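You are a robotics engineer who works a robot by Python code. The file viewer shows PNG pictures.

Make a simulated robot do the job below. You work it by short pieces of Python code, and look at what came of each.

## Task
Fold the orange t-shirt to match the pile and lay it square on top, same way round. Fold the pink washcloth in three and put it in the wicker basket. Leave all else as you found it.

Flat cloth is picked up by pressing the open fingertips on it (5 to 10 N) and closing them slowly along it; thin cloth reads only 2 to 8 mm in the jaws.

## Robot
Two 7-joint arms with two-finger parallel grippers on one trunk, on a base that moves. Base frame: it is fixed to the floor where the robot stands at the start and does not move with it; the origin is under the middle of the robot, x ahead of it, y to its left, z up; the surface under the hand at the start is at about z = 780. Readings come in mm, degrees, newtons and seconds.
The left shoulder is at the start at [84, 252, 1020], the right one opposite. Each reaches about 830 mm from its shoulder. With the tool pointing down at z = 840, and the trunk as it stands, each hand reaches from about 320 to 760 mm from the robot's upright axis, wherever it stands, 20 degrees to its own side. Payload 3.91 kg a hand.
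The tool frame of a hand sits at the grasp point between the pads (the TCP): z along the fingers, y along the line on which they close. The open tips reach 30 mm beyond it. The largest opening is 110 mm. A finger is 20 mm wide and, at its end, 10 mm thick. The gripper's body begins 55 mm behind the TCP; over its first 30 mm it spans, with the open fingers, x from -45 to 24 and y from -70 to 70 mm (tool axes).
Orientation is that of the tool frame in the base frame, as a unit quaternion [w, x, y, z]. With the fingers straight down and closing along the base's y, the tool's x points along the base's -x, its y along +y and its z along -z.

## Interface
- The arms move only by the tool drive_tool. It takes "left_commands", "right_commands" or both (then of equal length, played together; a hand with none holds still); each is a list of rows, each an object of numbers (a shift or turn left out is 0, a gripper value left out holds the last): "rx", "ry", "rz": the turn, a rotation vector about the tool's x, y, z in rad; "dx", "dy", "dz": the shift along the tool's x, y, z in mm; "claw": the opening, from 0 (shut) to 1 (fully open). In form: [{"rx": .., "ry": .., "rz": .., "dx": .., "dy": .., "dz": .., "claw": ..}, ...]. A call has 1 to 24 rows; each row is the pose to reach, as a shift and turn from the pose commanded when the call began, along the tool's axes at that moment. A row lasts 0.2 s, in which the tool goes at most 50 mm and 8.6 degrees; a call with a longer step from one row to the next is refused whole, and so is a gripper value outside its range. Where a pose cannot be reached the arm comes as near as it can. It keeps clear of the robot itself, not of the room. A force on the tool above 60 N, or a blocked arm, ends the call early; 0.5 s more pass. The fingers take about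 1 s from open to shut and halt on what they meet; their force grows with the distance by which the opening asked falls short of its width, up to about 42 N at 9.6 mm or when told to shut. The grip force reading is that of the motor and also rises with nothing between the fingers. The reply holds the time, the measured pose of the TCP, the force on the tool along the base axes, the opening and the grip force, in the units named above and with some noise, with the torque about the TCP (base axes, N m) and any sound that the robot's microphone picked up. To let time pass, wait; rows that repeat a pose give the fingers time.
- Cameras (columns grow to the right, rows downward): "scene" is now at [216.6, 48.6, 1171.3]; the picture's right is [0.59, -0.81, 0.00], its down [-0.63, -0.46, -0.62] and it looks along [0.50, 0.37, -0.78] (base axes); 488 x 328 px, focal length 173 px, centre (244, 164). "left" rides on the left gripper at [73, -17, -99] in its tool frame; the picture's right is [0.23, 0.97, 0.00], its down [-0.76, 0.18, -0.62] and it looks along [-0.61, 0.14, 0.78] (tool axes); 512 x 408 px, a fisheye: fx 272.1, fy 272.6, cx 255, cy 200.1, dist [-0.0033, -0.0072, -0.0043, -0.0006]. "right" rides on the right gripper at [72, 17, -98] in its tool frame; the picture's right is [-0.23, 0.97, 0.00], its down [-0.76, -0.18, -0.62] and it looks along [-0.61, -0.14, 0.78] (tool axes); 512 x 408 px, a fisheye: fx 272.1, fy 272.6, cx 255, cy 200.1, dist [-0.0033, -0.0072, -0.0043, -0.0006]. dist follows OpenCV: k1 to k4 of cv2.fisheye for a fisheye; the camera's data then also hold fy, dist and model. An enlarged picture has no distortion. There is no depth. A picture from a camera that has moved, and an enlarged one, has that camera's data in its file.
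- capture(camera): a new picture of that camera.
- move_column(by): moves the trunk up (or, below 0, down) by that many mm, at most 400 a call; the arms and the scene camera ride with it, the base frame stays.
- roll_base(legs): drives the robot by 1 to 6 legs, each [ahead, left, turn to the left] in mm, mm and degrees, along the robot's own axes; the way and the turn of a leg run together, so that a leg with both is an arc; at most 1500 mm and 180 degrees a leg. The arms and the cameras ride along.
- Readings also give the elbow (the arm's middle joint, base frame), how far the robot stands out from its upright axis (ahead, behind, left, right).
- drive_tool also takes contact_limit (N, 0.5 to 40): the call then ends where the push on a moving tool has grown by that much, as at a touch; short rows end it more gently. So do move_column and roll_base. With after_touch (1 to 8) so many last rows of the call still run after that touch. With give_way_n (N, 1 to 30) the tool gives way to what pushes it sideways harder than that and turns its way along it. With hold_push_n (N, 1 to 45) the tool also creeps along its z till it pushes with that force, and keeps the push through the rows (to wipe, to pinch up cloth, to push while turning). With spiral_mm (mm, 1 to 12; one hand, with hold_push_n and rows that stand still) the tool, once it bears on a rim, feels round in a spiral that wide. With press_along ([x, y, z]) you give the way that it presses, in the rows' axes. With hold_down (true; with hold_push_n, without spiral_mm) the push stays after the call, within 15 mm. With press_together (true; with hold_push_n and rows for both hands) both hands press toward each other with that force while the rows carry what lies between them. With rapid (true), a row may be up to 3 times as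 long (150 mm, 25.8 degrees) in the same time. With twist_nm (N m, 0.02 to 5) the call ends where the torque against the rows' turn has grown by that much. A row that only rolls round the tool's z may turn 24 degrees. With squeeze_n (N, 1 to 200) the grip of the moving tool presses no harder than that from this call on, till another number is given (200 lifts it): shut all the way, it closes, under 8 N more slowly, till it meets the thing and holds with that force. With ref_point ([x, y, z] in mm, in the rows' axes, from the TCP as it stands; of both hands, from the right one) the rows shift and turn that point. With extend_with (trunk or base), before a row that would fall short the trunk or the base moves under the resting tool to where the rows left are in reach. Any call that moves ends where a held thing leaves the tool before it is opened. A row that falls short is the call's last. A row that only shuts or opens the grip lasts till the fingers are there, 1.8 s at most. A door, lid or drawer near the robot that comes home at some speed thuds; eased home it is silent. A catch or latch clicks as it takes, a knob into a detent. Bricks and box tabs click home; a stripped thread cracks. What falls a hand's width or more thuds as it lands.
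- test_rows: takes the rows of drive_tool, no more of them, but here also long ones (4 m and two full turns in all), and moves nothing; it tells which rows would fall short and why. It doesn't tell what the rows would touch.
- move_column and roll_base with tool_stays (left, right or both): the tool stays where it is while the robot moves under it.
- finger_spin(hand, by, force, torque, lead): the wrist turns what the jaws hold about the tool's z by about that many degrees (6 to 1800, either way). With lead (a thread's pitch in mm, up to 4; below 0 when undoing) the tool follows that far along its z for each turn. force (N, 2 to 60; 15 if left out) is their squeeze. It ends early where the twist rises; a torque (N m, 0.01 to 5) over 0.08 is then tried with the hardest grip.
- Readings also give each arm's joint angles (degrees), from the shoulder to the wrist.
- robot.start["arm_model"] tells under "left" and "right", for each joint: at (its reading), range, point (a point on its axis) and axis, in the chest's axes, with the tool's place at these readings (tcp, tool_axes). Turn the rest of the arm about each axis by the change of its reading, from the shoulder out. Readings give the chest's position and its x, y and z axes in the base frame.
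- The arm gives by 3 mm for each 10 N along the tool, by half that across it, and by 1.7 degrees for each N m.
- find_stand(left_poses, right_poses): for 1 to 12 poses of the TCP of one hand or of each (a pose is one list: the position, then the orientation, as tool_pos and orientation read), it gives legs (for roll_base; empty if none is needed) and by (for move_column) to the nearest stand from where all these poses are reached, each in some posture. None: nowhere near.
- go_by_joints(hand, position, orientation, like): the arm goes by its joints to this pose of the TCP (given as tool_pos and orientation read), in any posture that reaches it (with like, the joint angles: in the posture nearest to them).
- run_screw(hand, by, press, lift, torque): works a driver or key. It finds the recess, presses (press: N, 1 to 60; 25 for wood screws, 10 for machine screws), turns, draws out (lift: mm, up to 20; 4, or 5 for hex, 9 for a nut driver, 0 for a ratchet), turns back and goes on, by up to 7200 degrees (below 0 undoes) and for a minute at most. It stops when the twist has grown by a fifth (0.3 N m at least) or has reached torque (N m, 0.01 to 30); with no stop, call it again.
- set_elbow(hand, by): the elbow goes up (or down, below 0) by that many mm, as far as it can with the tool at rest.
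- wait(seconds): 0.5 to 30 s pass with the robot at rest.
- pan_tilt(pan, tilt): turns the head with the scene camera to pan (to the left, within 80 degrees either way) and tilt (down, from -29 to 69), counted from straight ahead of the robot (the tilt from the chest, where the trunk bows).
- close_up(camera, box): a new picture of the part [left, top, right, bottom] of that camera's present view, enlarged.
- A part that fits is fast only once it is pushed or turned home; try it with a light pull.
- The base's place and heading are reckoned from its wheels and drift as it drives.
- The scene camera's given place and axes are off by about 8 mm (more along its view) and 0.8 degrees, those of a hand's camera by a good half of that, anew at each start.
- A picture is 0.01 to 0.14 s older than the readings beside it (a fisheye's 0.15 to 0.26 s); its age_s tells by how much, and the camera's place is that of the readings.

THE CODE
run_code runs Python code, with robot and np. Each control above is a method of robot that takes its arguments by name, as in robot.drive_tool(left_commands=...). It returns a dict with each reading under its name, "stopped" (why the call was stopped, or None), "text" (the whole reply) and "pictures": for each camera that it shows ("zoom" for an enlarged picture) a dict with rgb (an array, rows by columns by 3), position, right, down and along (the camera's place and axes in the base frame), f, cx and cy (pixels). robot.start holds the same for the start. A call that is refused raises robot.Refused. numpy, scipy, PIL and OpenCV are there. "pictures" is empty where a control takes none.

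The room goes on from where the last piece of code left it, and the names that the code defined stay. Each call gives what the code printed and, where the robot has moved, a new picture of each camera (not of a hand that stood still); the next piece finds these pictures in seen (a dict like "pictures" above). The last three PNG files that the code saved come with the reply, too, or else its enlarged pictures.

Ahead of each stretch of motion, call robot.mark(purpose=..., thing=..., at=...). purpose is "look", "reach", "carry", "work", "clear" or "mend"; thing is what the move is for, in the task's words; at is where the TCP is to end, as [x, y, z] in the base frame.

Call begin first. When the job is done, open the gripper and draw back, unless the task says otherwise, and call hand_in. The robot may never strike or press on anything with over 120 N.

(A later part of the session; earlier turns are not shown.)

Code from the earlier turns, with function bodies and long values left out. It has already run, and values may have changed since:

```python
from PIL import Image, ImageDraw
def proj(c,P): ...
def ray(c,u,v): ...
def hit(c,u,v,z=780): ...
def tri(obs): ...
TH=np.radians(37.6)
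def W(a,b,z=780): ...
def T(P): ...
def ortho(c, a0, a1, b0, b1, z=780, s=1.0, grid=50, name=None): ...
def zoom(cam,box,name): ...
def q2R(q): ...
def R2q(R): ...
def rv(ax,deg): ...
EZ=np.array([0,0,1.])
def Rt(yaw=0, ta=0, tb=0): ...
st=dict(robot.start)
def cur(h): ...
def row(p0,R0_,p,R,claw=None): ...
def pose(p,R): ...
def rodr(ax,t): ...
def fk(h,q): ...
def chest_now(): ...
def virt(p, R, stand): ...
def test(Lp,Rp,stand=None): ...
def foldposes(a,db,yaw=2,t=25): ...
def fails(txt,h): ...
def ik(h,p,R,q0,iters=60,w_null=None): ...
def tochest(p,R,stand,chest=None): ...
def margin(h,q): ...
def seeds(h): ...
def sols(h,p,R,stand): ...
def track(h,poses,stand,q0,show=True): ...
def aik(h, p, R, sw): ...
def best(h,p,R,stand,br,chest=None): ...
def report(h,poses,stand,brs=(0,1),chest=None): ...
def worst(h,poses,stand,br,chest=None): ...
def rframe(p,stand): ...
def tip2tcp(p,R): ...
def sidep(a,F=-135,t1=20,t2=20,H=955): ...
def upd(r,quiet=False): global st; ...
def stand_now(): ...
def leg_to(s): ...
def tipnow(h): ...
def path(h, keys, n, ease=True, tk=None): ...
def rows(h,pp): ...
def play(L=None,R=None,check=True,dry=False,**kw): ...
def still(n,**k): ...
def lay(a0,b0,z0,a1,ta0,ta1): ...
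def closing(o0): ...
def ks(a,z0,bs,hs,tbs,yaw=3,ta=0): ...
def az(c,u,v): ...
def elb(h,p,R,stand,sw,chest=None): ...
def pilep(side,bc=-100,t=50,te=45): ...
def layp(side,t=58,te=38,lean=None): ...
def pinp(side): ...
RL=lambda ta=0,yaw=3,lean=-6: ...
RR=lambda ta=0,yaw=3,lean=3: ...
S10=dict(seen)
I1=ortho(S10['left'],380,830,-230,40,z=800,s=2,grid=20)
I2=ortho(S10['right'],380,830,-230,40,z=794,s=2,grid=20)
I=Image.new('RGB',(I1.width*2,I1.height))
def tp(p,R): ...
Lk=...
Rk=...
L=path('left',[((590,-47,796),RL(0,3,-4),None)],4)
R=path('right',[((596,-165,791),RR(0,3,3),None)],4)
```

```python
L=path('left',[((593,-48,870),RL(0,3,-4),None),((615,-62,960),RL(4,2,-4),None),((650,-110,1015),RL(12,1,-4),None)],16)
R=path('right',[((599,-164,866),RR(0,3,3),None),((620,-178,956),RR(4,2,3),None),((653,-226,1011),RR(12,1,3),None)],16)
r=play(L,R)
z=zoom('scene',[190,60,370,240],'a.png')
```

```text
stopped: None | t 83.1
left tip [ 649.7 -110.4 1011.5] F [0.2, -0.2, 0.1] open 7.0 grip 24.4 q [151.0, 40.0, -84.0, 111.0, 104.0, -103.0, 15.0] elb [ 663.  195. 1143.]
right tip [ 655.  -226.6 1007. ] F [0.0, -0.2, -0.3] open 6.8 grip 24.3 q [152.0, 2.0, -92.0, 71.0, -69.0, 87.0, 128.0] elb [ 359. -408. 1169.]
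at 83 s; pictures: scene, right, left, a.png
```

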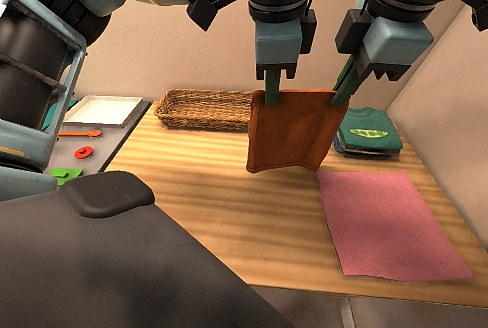

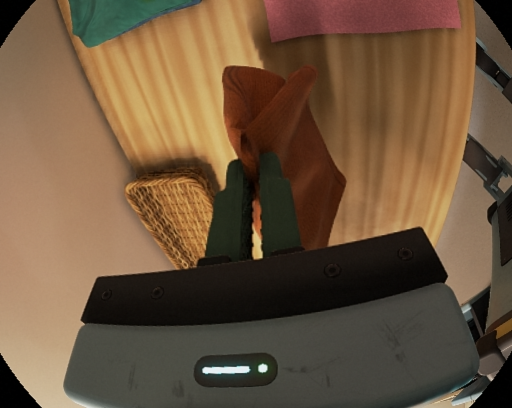

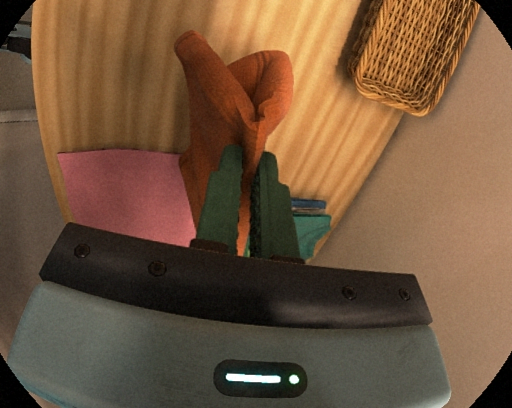

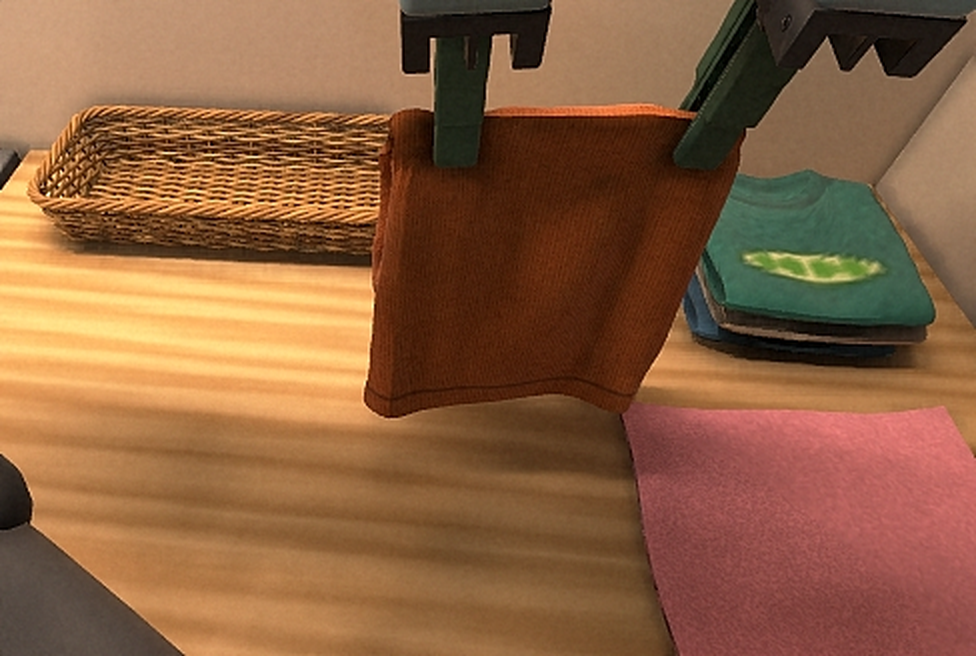

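```python
S11=dict(seen)
robot.mark(purpose='carry',thing='orange t-shirt',at=W(730,-432,870).tolist())
L=path('left',[((735,-250,1024),RL(34,0,-4),None),((815,-374,1022),RL(55,0,-4),None)],16)
R=path('right',[((736,-366,1020),RR(34,0,3),None),((815,-490,1018),RR(55,0,3),None)],16)
r=play(L,R)
print(st['stands out'])
z=zoom('scene',[300,50,450,180],'a.png')
```

```text
stopped: None | t 87.6
left tip [ 814.6 -374.6 1022.6] F [0.2, -0.3, -0.4] open 7.0 grip 23.7 q [145.0, -8.0, -104.0, 48.0, 61.0, -84.0, -1.0] elb [ 580.  -63. 1126.]
right tip [ 815.5 -487.7 1020.1] F [-5.6, 4.0, 0.9] open 6.5 grip 24.3 q [137.0, 17.0, -90.0, 54.0, -91.0, 45.0, 102.0] elb [ 332. -495. 1089.]
[830.0, 320.0, 310.0, 390.0]
at 88 s; pictures: scene, right, left, a.png
```

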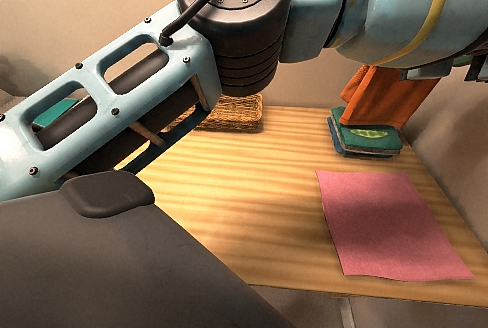

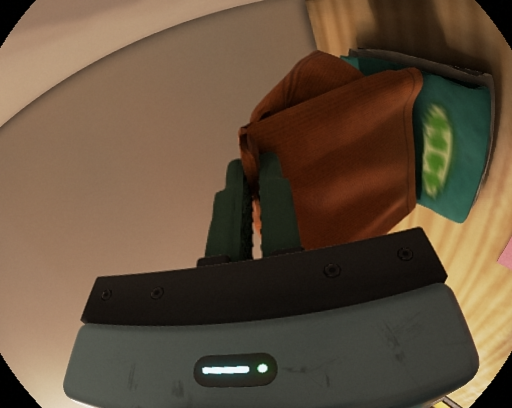

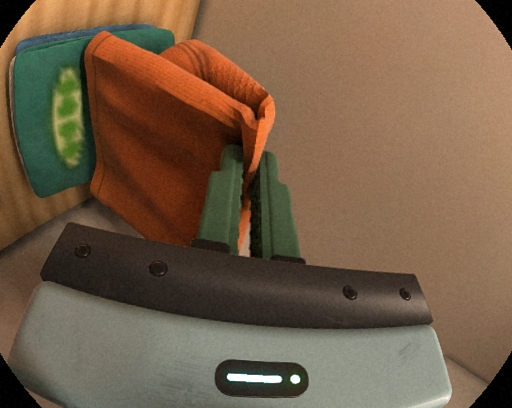

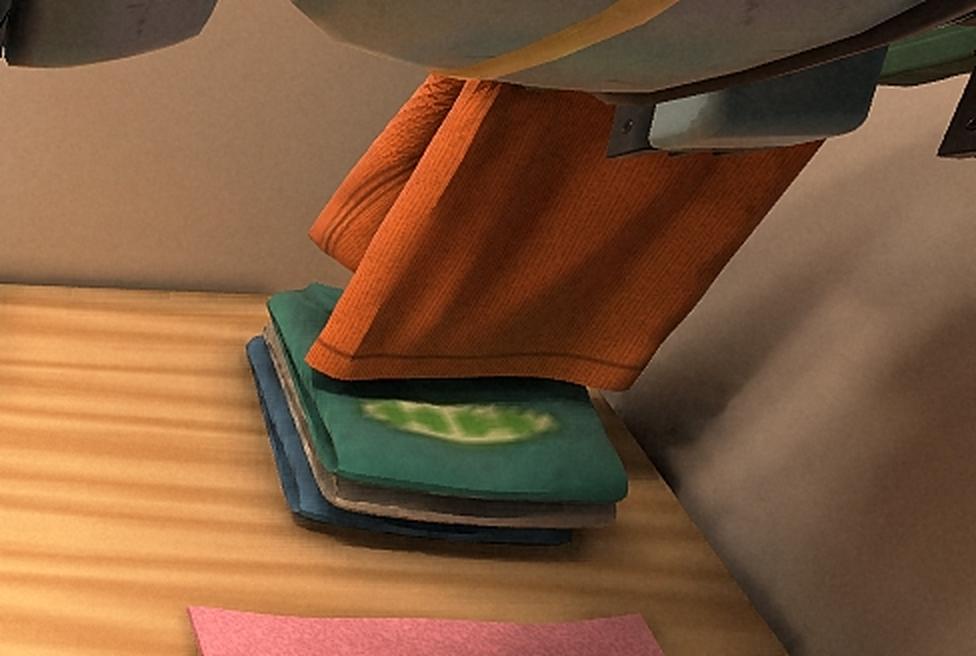

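```python
F=np.array(st['right_force']); M=np.array(st['right_ft_torque'])*1000
p,R=cur('right'); print(T(F),T(M), 'line of force (table axes, from TCP):',T(np.cross(F,M)/(F@F)).round(), 'tool axes',(R.T@np.cross(F,M)/(F@F)).round(), (R.T@F).round(1))
S12=dict(seen); print('cam',T(S12['right']['position']).round(), 'tcp',T(p).round())
for u,v in [(307,5),(311,25),(316,50)]: print('table/wall edge',T(hit(S12['right'],u,v,781)).round())
for u,v in [(2,127),(100,60),(200,20),(300,0)]: print('corner az',T(ray(S12['right'],u,v)).round(3))
for u,v in [(460,20),(425,50),(380,0)]: print(T(hit(S12['right'],u,v,781)).round())
print([T(hit(S12['left'],u,v,787)).round() for u,v in [(10,262),(40,225),(65,200),(195,35),(210,0)]])
ortho(S12['left'],640,1020,-640,-260,z=835,s=2.5,grid=20,name='a.png')
ortho(S12['right'],640,1020,-640,-260,z=830,s=2.5,grid=20,name='b.png')
z=zoom('right',[280,0,512,232],'c.png')
```

```text
[-1.99624135  6.58597149  0.9       ] [-410.25907672  139.23896713 -900.        ] line of force (table axes, from TCP): [-126.  -45.   50.] tool axes [  46.   28. -132.] [-6.6  0.7 -2.2]
cam [ 700. -559. 1075.] tcp [ 791. -488. 1037.]
table/wall edge [ 993. -562.  781.]
table/wall edge [ 995. -531.  781.]
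table/wall edge [ 997. -491.  781.]
corner az [ 0.938 -0.059  0.342]
corner az [ 0.996 -0.065 -0.055]
corner az [ 0.911 -0.052 -0.409]
corner az [ 0.719 -0.029 -0.695]
[ 779. -539.  781.]
[ 824. -500.  781.]
[ 874. -558.  781.]
[array([ 657., -615.,  787.]), array([ 726., -582.,  787.]), array([ 774., -563.,  787.]), array([ 983., -360.,  787.]), array([ 995., -305.,  787.])]
at 88 s; pictures: a.png, b.png, c.png
```

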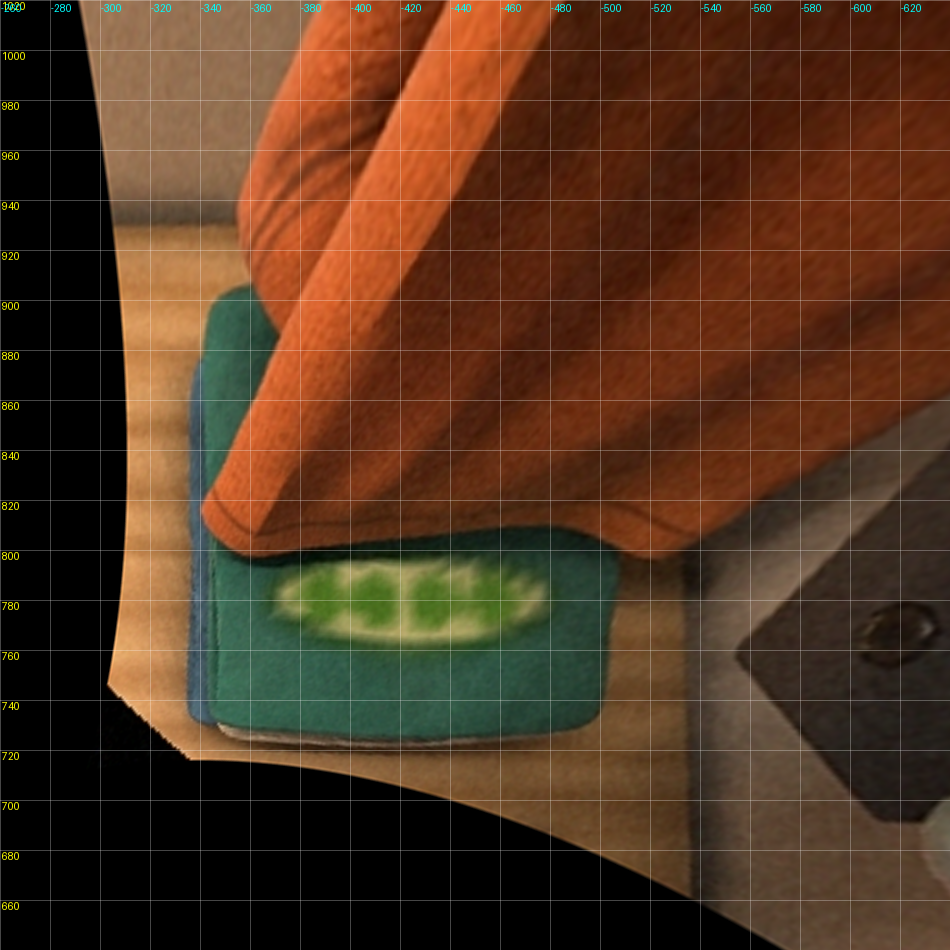

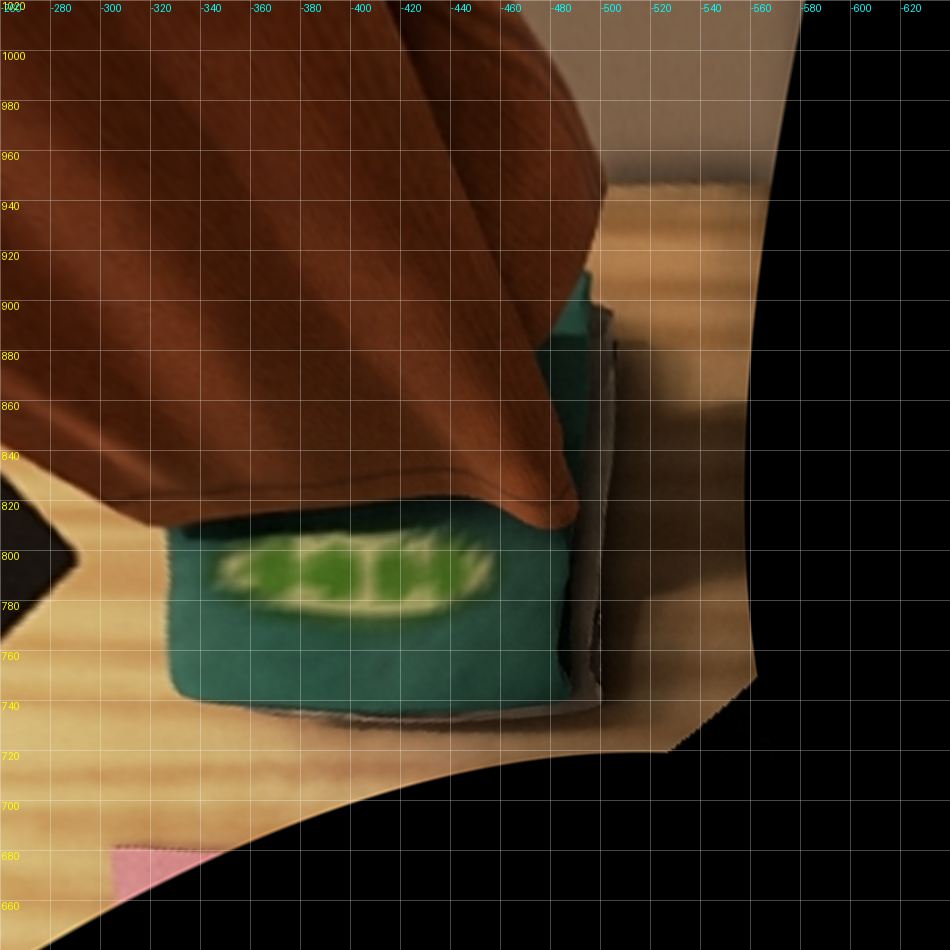

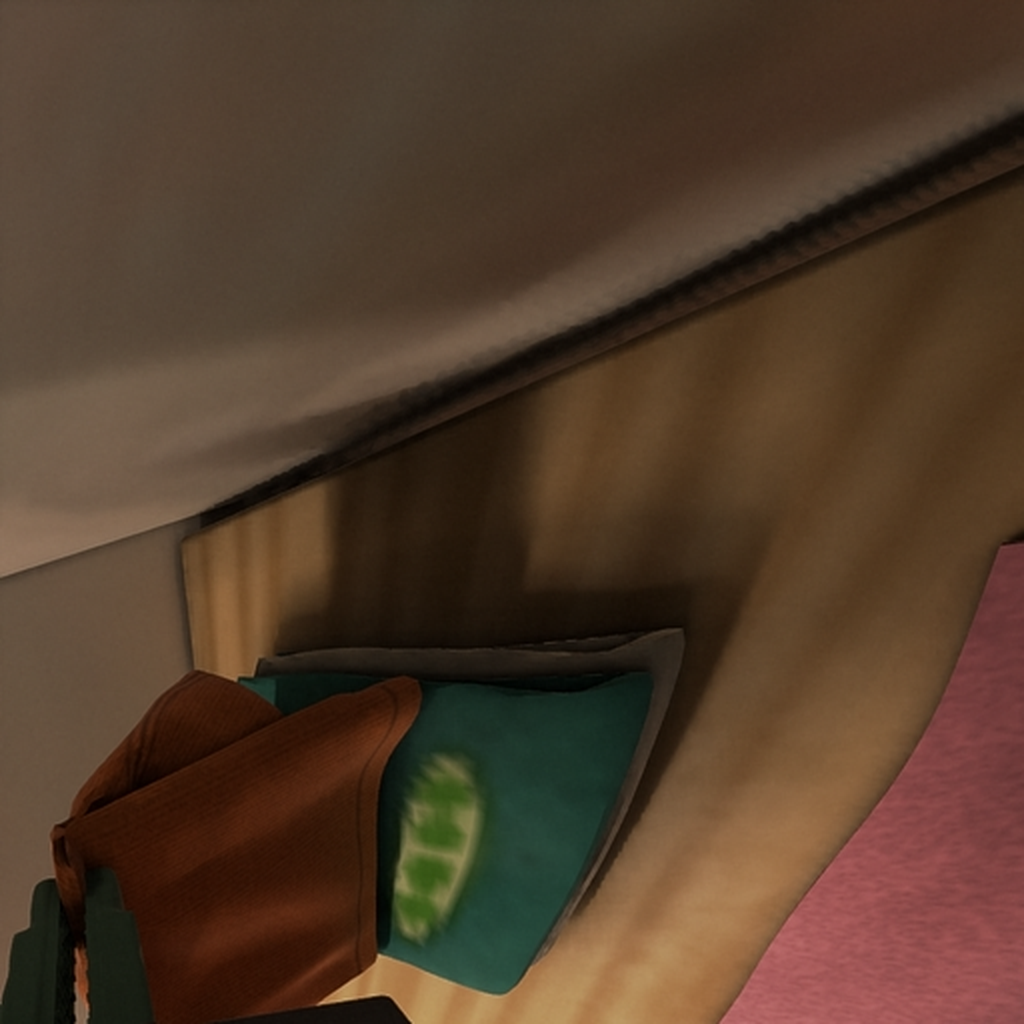

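```python
robot.mark(purpose='mend',thing='orange t-shirt',at=W(795,-416,1037).tolist())
L=path('left',[((822,-358,1022),RL(57,0,-6),None)],3)
R=path('right',[((822,-474,1018),RR(57,0,0),None)],3)
r=play(L,R)
S13=r['pictures']
```

```text
stopped: None | t 89.4
left tip [ 821.7 -358.7 1021.9] F [0.6, -0.2, -0.3] open 7.0 grip 24.3 q [146.0, -3.0, -106.0, 57.0, 60.0, -84.0, 5.0] elb [ 597.  -39. 1136.]
right tip [ 820.7 -476.5 1016.1] F [0.2, 0.0, 0.0] open 6.5 grip 24.1 q [136.0, 17.0, -89.0, 56.0, -91.0, 43.0, 100.0] elb [ 333. -496. 1083.]
at 89 s; pictures: scene, right, left
```

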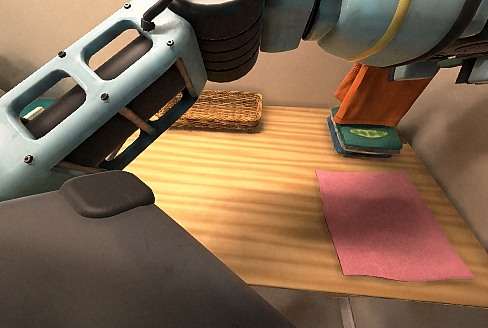

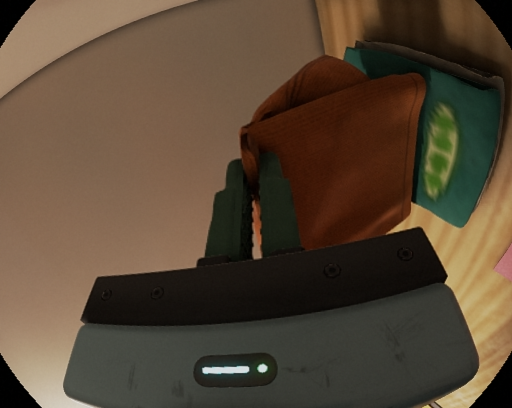

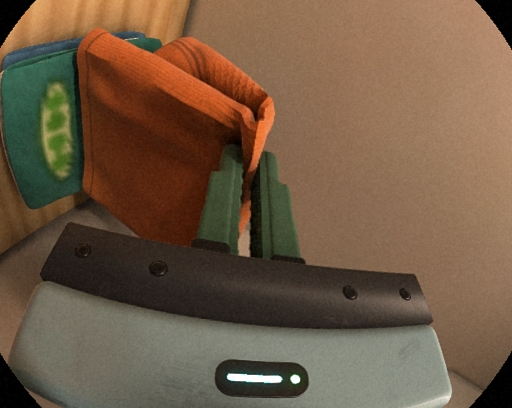

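```python
zl=zoom('left',[0,15,220,235],'a.png'); zr=zoom('right',[300,25,512,237],'b.png'); zs=zoom('scene',[310,60,430,170],'c.png')
```

```text
at 90 s; pictures: a.png, b.png, c.png
```

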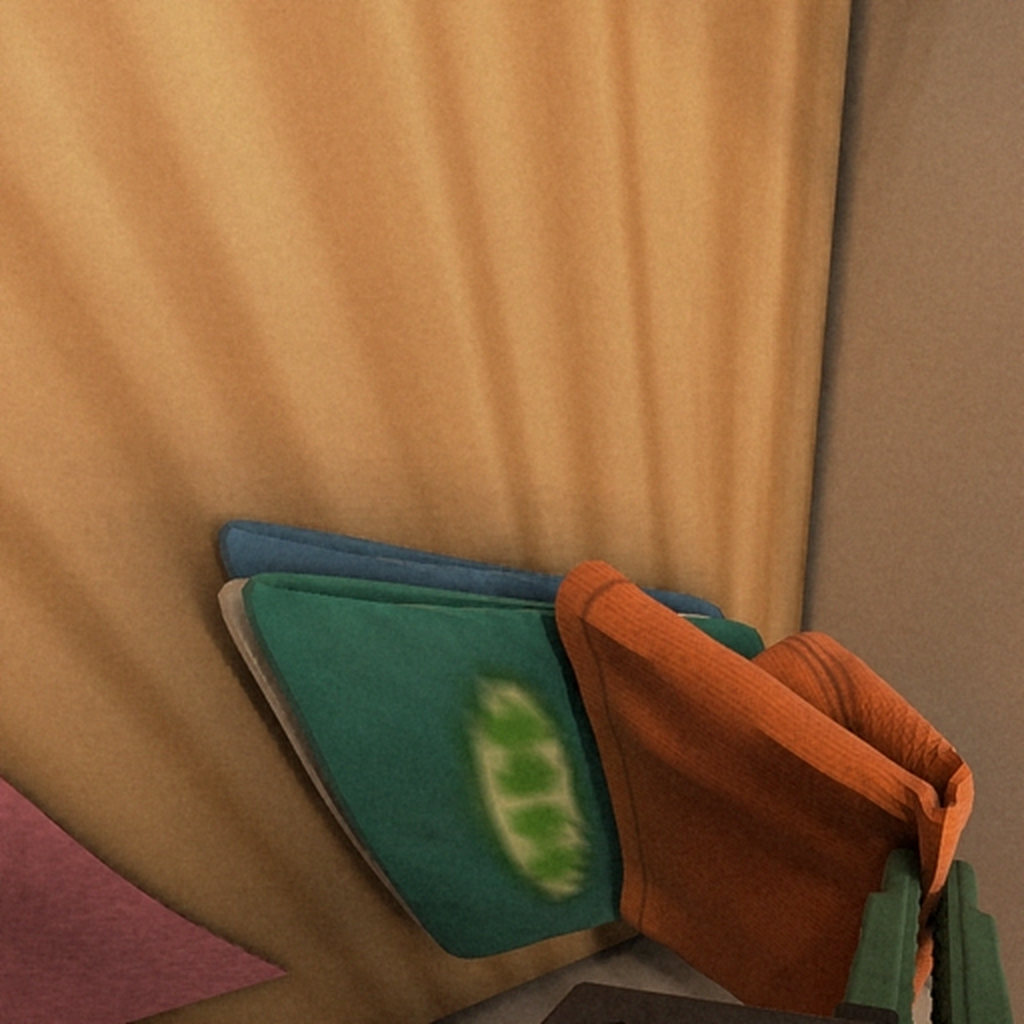

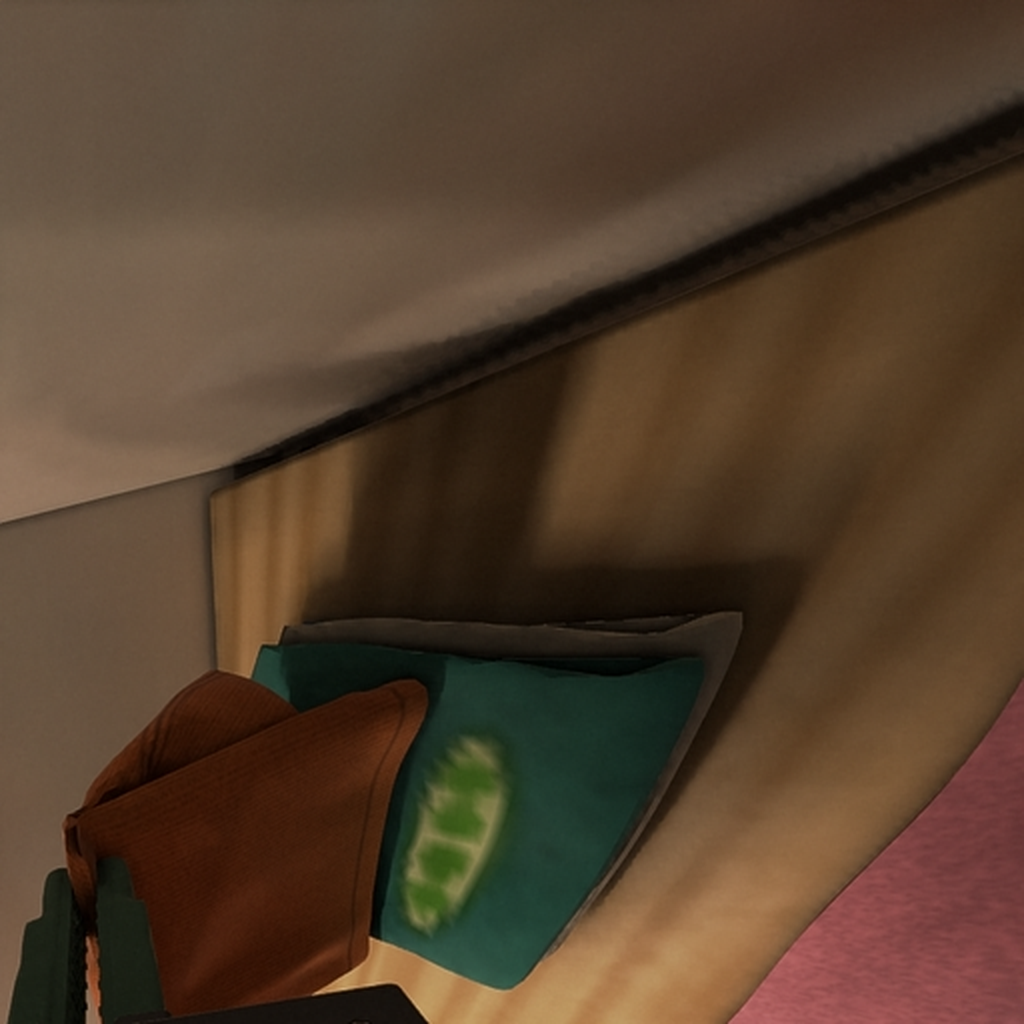

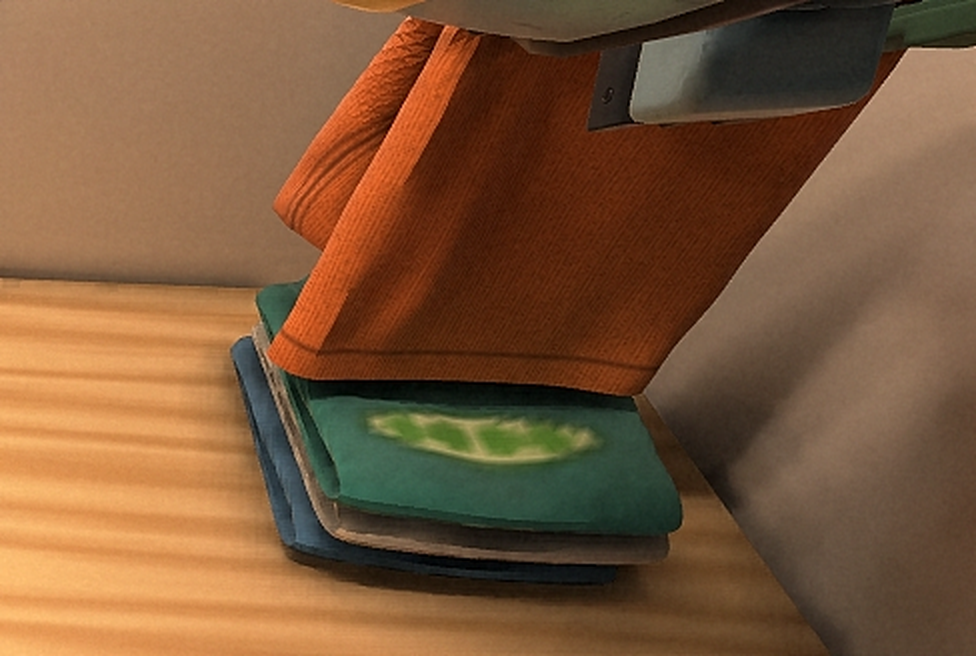

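```python
for n,(a,b) in dict(printL=((492,680),(424,932)),printR=((567,898),(478,736)),mid=((530,800),(452,842)),nearL=((250,588),(508,987)),nearR=((458,955),(702,660)),hemL=((560,595),(362,962)),hemR=((622,918),(425,690))).items():
    P,e=tri([(zl,a[0]/2,a[1]/2),(zr,b[0]/2,b[1]/2)]); print(n,T(P).round(1),np.round(e,1))
for n,(a,b) in dict(shL=((812,632),(274,208)),hemL=((590,562),(268,352)),farL=((755,630),(257,295))).items():
    P,e=tri([(zl,a[0]/2,a[1]/2),(zs,b[0]/2,b[1]/2)]); print(n,T(P).round(1),np.round(e,1))
print('farR',T(hit(zr,264/2,646/2,838)).round(),'farL',T(hit(zl,755/2,630/2,842)).round())
print('table R edge',[T(hit(zr,u/2,v/2,780)).round() for u,v in [(213,494),(600,335),(1020,165)]])
def layp2(side,t=62,te=32,a1=910):
    f=RL if side>0 else RR; lean=-6 if side>0 else 0; b=-359 if side>0 else -475
    o=[(W(a1,b,1012),f(t,0,lean)),(W(820,b,945),f((t+te)/2,0,lean)),(W(750,b,858),f(te,0,lean))]
    return [(tip2tcp(*x),x[1]) for x in o]
res=[]
for a0 in (170,190,210,230):
    for b0 in (50,30,10,-10,-30):
        for hd in (-42,-38,-34,-31,-27):
            s=(a0,b0,hd)
            wl=worst('left',layp2(1),s,0)
            if wl<4: continue
            wr=round(worst('right',layp2(-1),s,1))
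            if wr<4: continue
            res.append((round(wl),wr,s,elb('right',*layp2(-1)[-1],s,[45,80])[:,1].round()))
res.sort(key=lambda x:-x[3][1])
for x in res[:20]: print(x)
```

```text
printL [ 776.2 -364.8  852.4] [2.8 2.8]
printR [ 779.1 -467.3  854.1] [3.8 3.8]
mid [ 778.8 -416.   846.5] [3.4 3.4]
nearL [ 735.5 -345.3  844.6] [4. 4.]
nearR [ 735.  -490.   842.2] [3.6 3.6]
hemL [ 798.6 -333.7  862.2] [2.5 2.5]
hemR [ 798.3 -485.6  862.3] [3.8 3.8]
shL [ 908.4 -330.7  870.6] [4.2 4.2]
hemL [ 820.5 -321.6  841.5] [6. 6.]
farL [ 925.1 -350.   806.9] [4. 4.]
farR [ 901. -496.  838.] farL [ 893. -343.  842.]
table R edge [array([ 992., -568.,  780.]), array([ 812., -571.,  780.]), array([ 743., -572.,  780.])]
(9, 33, (230, 50, -34), array([-450., -493.]))
(24, 23, (230, 30, -38), array([-455., -496.]))
(15, 26, (210, 30, -34), array([-458., -500.]))
(7, 35, (210, 30, -31), array([-466., -511.]))
(16, 34, (230, 30, -34), array([-466., -512.]))
(24, 25, (230, 10, -38), array([-471., -515.]))
(22, 13, (230, -10, -42), array([-473., -516.]))
(12, 28, (190, 10, -31), array([-474., -518.]))
(21, 28, (210, 10, -34), array([-474., -519.]))
(25, 16, (210, -10, -38), array([-477., -520.]))
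(9, 40, (230, 30, -31), array([-474., -522.]))
(25, 20, (190, -10, -34), array([-480., -523.]))
(14, 36, (210, 10, -31), array([-482., -529.]))
(22, 35, (230, 10, -34), array([-482., -530.]))
(23, 25, (230, -10, -38), array([-486., -533.]))
(21, 15, (230, -30, -42), array([-489., -533.]))
(19, 30, (190, -10, -31), array([-489., -535.]))
(26, 29, (210, -10, -34), array([-489., -536.]))
(4, 33, (170, -10, -27), array([-491., -537.]))
(25, 18, (210, -30, -38), array([-492., -537.]))
at 90 s; pictures: none, as the robot has not moved
```

```python
def wire(c,name,box):
    im=Image.fromarray(c['rgb']).resize((1536,1224),Image.LANCZOS); d=ImageDraw.Draw(im); sn=stand_now()
    Rs=rv(EZ,np.degrees(TH)+sn[2]); c0=W(sn[0],sn[1],0)
    for z,col in ((780,(255,255,0)),):
        for x in (0,100,150):
            P=np.array([c0+Rs@np.array([x,y,z]) for y in np.linspace(-150,150,7)]); uv=proj(c,P)*3
            uv=[tuple(q) for q in uv if q[0]>-1e3]
            if len(uv)>1: d.line(uv,fill=col,width=2); d.text(uv[len(uv)//2],str(x),fill=(0,255,255))
    for a in (330,300,270):
        P=np.array([W(a,b,780) for b in np.linspace(-200,250,10)]); uv=[tuple(q) for q in proj(c,P)*3 if q[0]>-1e3]
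        d.line(uv,fill=(255,0,255),width=2); d.text(uv[0],str(a),fill=(255,255,255))
    im.crop(box).save(name)
wire(S10['right'],'a.png',(1000,100,1536,1100)); wire(S11['right'],'b.png',(1000,100,1536,1200))
```

```text
at 90 s; pictures: a.png, b.png
```

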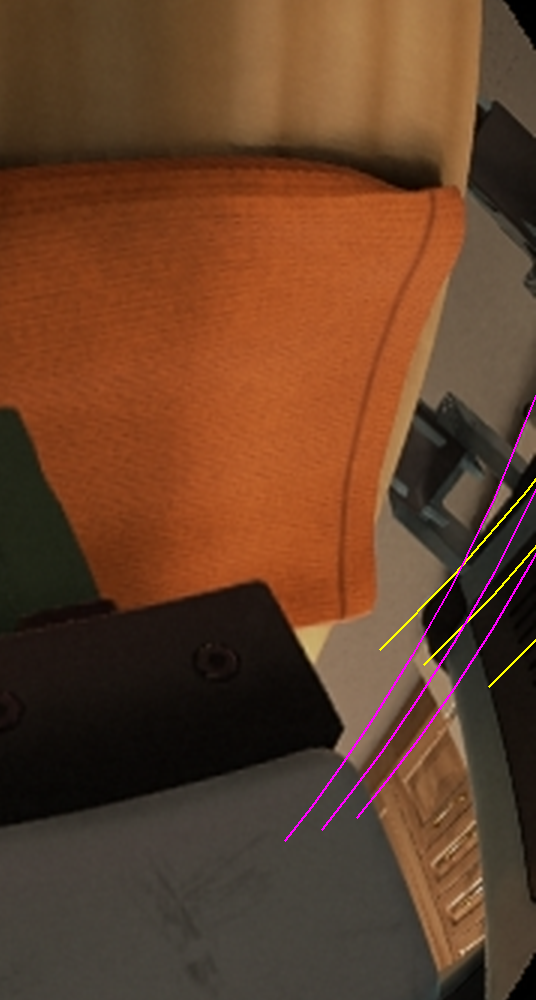

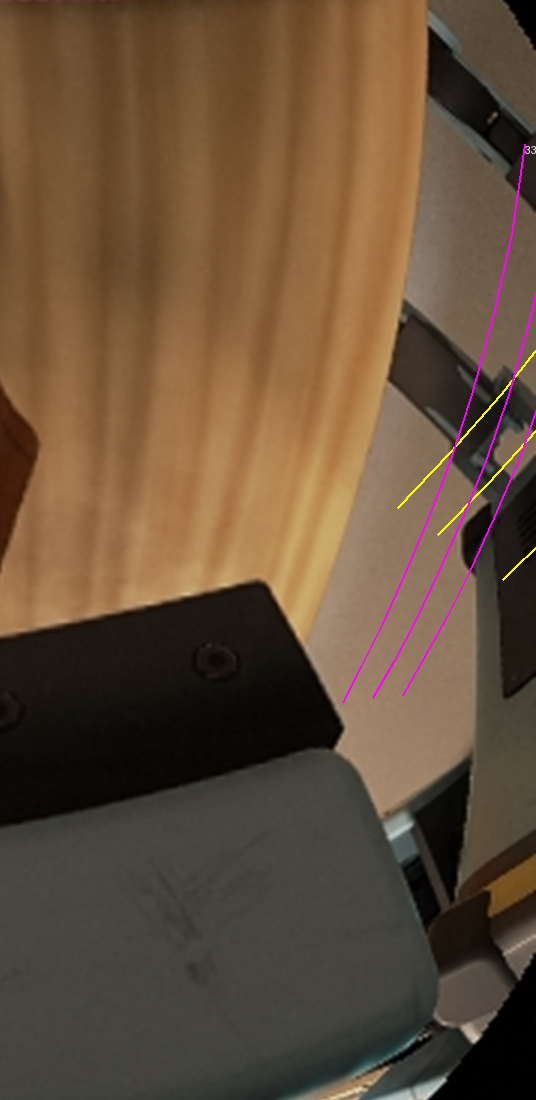

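```python
P,e=tri([(S10['right'],474.5,238),(S11['right'],487.5,213.5)]); print(T(P).round(),np.round(e,1),rframe(P,stand_now()).round())
for z in (700,750,800,850): print(z,T(hit(S10['right'],474.5,238,z)).round(),T(hit(S11['right'],487.5,213.5,z)).round())
for u,v in [(476,52),(465,140),(505,90)]: print([rframe(hit(S11['right'],u,v,z),stand_now()).round() for z in (100,250)])
```

```text
[198. 172. 682.] [2.8 2.8] [-58. 183. 682.]
700 [222. 141. 700.] [216. 155. 700.]
750 [296.  63. 750.] [263. 101. 750.]
800 [370. -15. 800.] [310.  47. 800.]
850 [443. -93. 850.] [357.  -7. 850.]
[array([-113., -168.,  100.]), array([ -16., -145.,  250.])]
[array([-326.,  186.,  100.]), array([-198.,  157.,  250.])]
[array([-351., -137.,  100.]), array([-220., -118.,  250.])]
at 90 s; pictures: none, as the robot has not moved
```

```python
robot.mark(purpose='carry',thing='orange t-shirt',at=W(730,-417,887).tolist())
r=upd(robot.roll_base(legs=[leg_to((210,28,-34))])); print(stand_now())
L=path('left',[((918,-360,1022),RL(62,0,-6),None)],7)
R=path('right',[((918,-476,1018),RR(62,0,0),None)],7)
r=play(L,R,dry=True)
```

```text
stopped: None | t 92.1
left tip [ 862.8 -348.1 1021.5] F [0.6, -0.1, -0.2] open 7.0 grip 24.1 q [146.0, -3.0, -106.0, 57.0, 60.0, -84.0, 5.0] elb [ 654.  -19. 1135.]
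right tip [ 856.  -465.1 1016.1] F [0.2, 0.2, 0.0] open 6.5 grip 24.4 q [136.0, 17.0, -89.0, 56.0, -91.0, 43.0, 100.0] elb [ 367. -462. 1083.]
(np.float64(209.05565666037216), np.float64(29.718553435532336), np.float64(-34.2))
TEST: every row is in reach
at 92 s; pictures: scene, right, left
```

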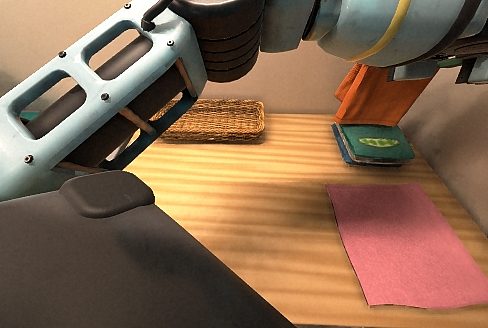

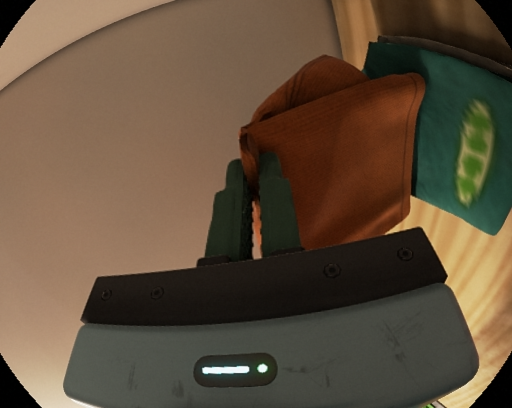

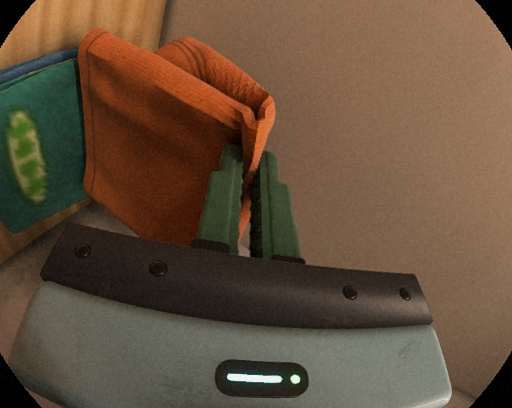

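```python
S14=dict(seen)
I1=ortho(S14['left'],690,950,-540,-300,z=849,s=2.4,grid=20); I2=ortho(S14['right'],690,950,-540,-300,z=846,s=2.4,grid=20)
I3=ortho(S13['left'],690,950,-540,-300,z=849,s=2.4,grid=20); I4=ortho(S13['right'],690,950,-540,-300,z=846,s=2.4,grid=20)
def side(ims,name):
    I=Image.new('RGB',(sum(i.width for i in ims),max(i.height for i in ims))); x=0
    for i in ims: I.paste(i,(x,0)); x+=i.width
    I.save(name)
side([I1,I2],'a.png'); side([I3,I4],'b.png')
```

```text
Traceback (most recent call last):
  File "code57", line 4, in <module>
    I3=ortho(S13['left'],690,950,-540,-300,z=849,s=2.4,grid=20); I4=ortho(S13['right'],690,950,-540,-300,z=846,s=2.4,grid=20)
             ~~~^^^^^^^^
KeyError: 'left'
at 92 s; pictures: none, as the robot has not moved
```

```python
def side(ims,name):
    I=Image.new('RGB',(sum(i.width for i in ims),max(i.height for i in ims))); x=0
    for i in ims: I.paste(i,(x,0)); x+=i.width
    I.save(name)
I3=ortho(zl,690,950,-540,-300,z=849,s=2.4,grid=20); I4=ortho(zr,690,950,-540,-300,z=846,s=2.4,grid=20)
side([I1,I2],'a.png'); side([I3,I4],'b.png')
```

```text
at 92 s; pictures: a.png, b.png
```

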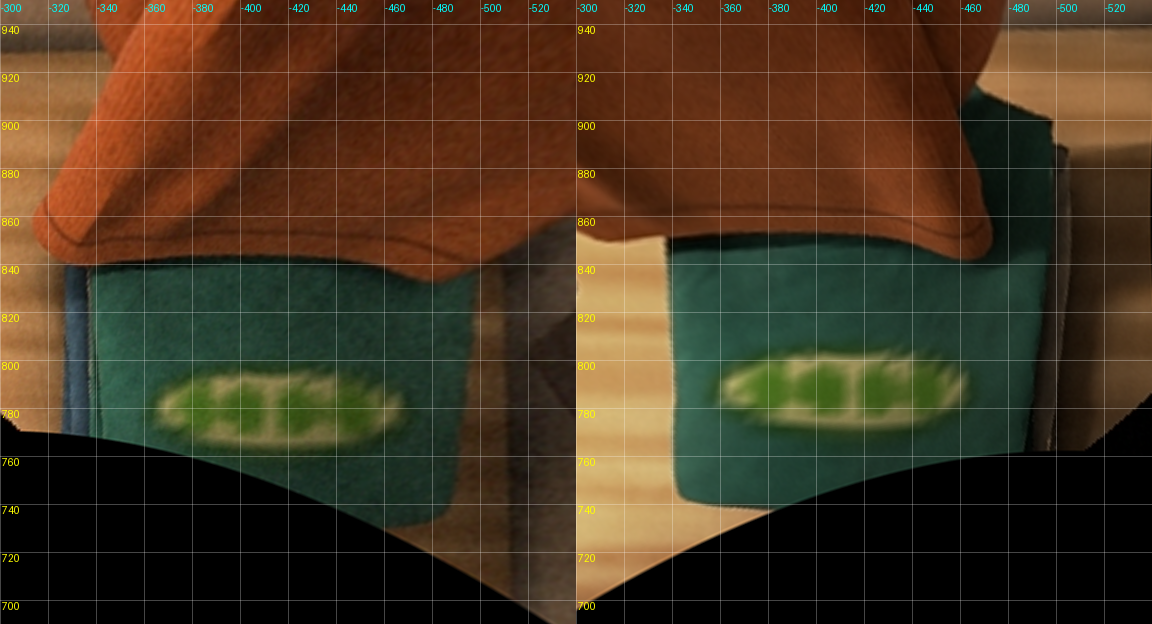

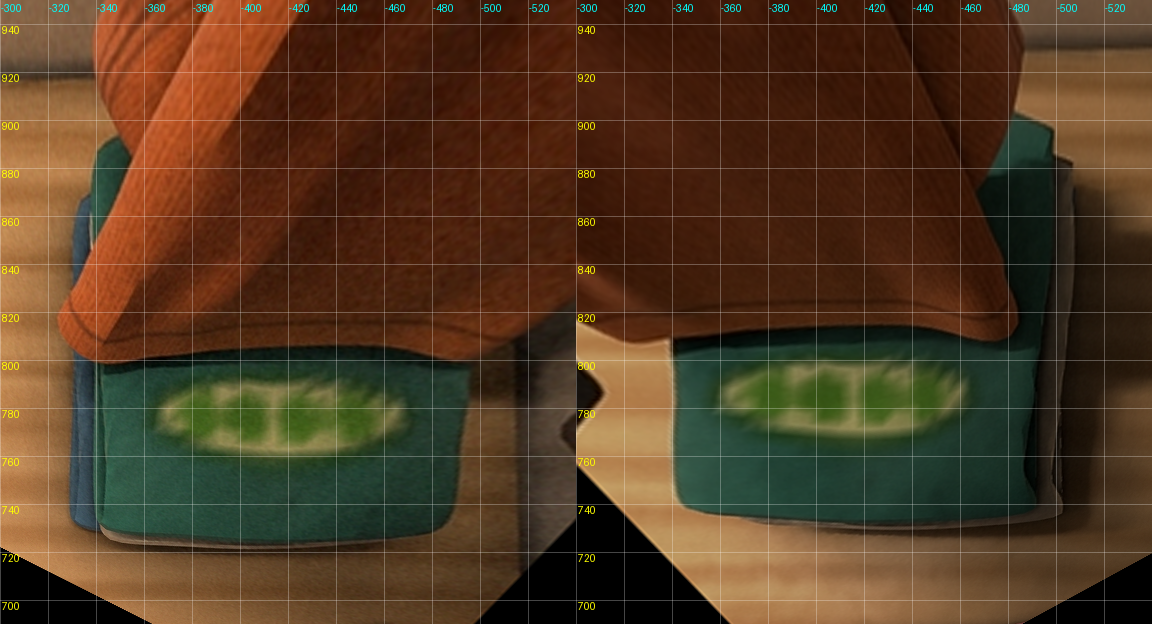

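```python
def both(keys,n,**k):
    L=path('left',[((a,b+58,z+2),RL(t,0,-6),o) for a,b,z,t,o in keys],n,**k)
    R=path('right',[((a,b-58,z-2),RR(t,0,0),o) for a,b,z,t,o in keys],n,**k)
    return L,R
L,R=both([(905,-418,1020,61,None),(921,-420,1013,62,None),(912,-420,1005,62,None),(880,-420,1000,60,None),(848,-420,984,55,None)],18,tk=[0,45,68,88,120,158])
r=play(L,R)
z=zoom('scene',[320,60,440,175],'c.png')
```

```text
TEST: right hand would fall short: row 8 (row 8: the arm is stretched; short by 6.0 mm and 0.0 degrees; another posture of the arm reaches the last pose; with extend_with the robot looks for a place from which the rows are in reach)
at 94 s; pictures: scene, c.png
```

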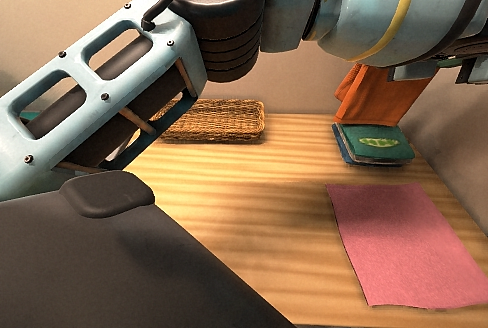

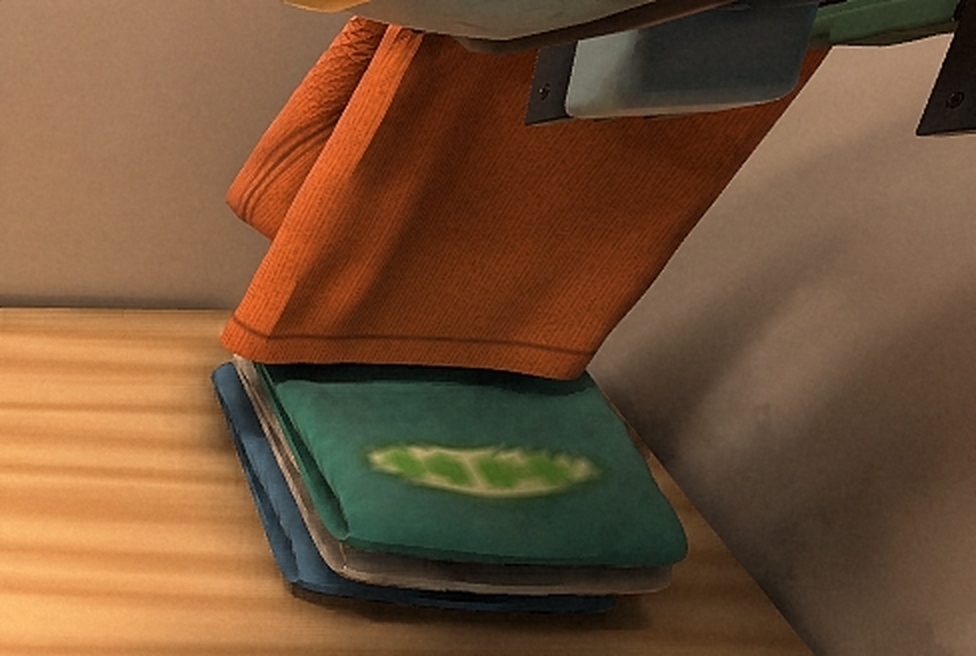

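```python
L,R=both([(903,-418,1018,66,None),(919,-420,1010,69,None),(917,-420,998,69,None)],9,tk=[0,45,68,85])
r=play(L,R)
z=zoom('scene',[320,60,440,175],'c.png')
```

```text
stopped: None | t 96.2
left tip [ 917.  -361.9 1000.3] F [0.5, -0.1, -0.2] open 6.8 grip 24.0 q [139.0, -10.0, -113.0, 41.0, 49.0, -77.0, 7.0] elb [ 636.  -54. 1091.]
right tip [ 916.4 -478.6  996.1] F [0.2, -0.2, 0.1] open 6.5 grip 24.3 q [127.0, 7.0, -81.0, 36.0, -86.0, 29.0, 79.0] elb [ 410. -422. 1039.]
at 97 s; pictures: scene, right, left, c.png
```

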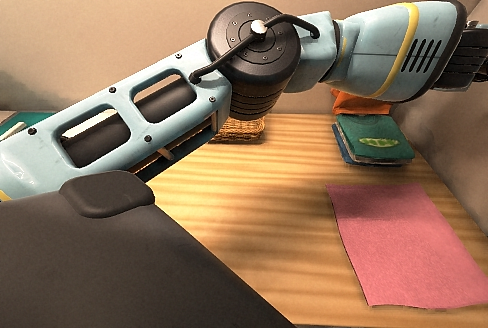

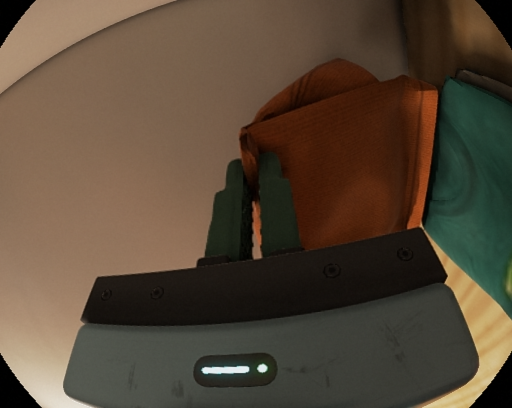

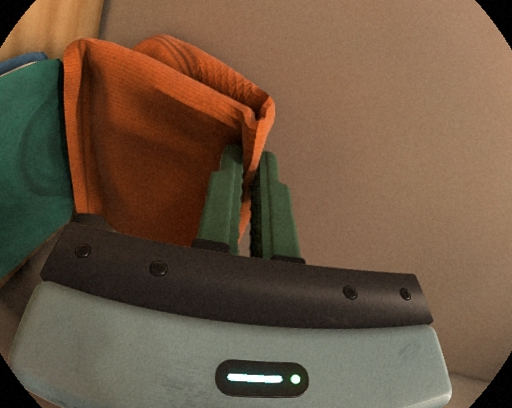

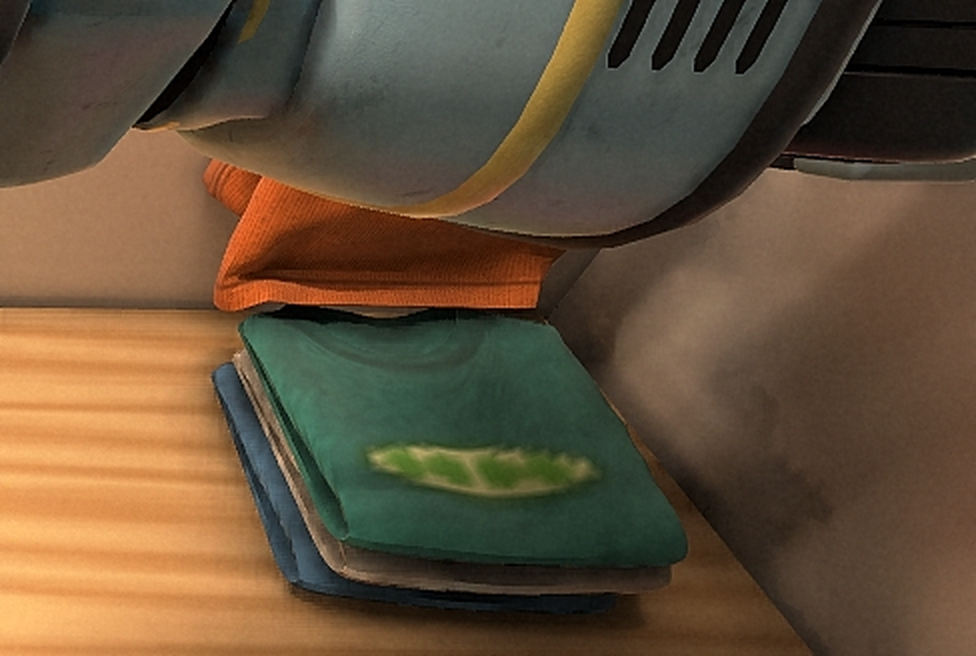

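```python
zs=z
zl=zoom('left',[20,20,240,240],'a.png'); zr=zoom('right',[290,40,490,240],'b.png')
```

```text
at 97 s; pictures: a.png, b.png
```

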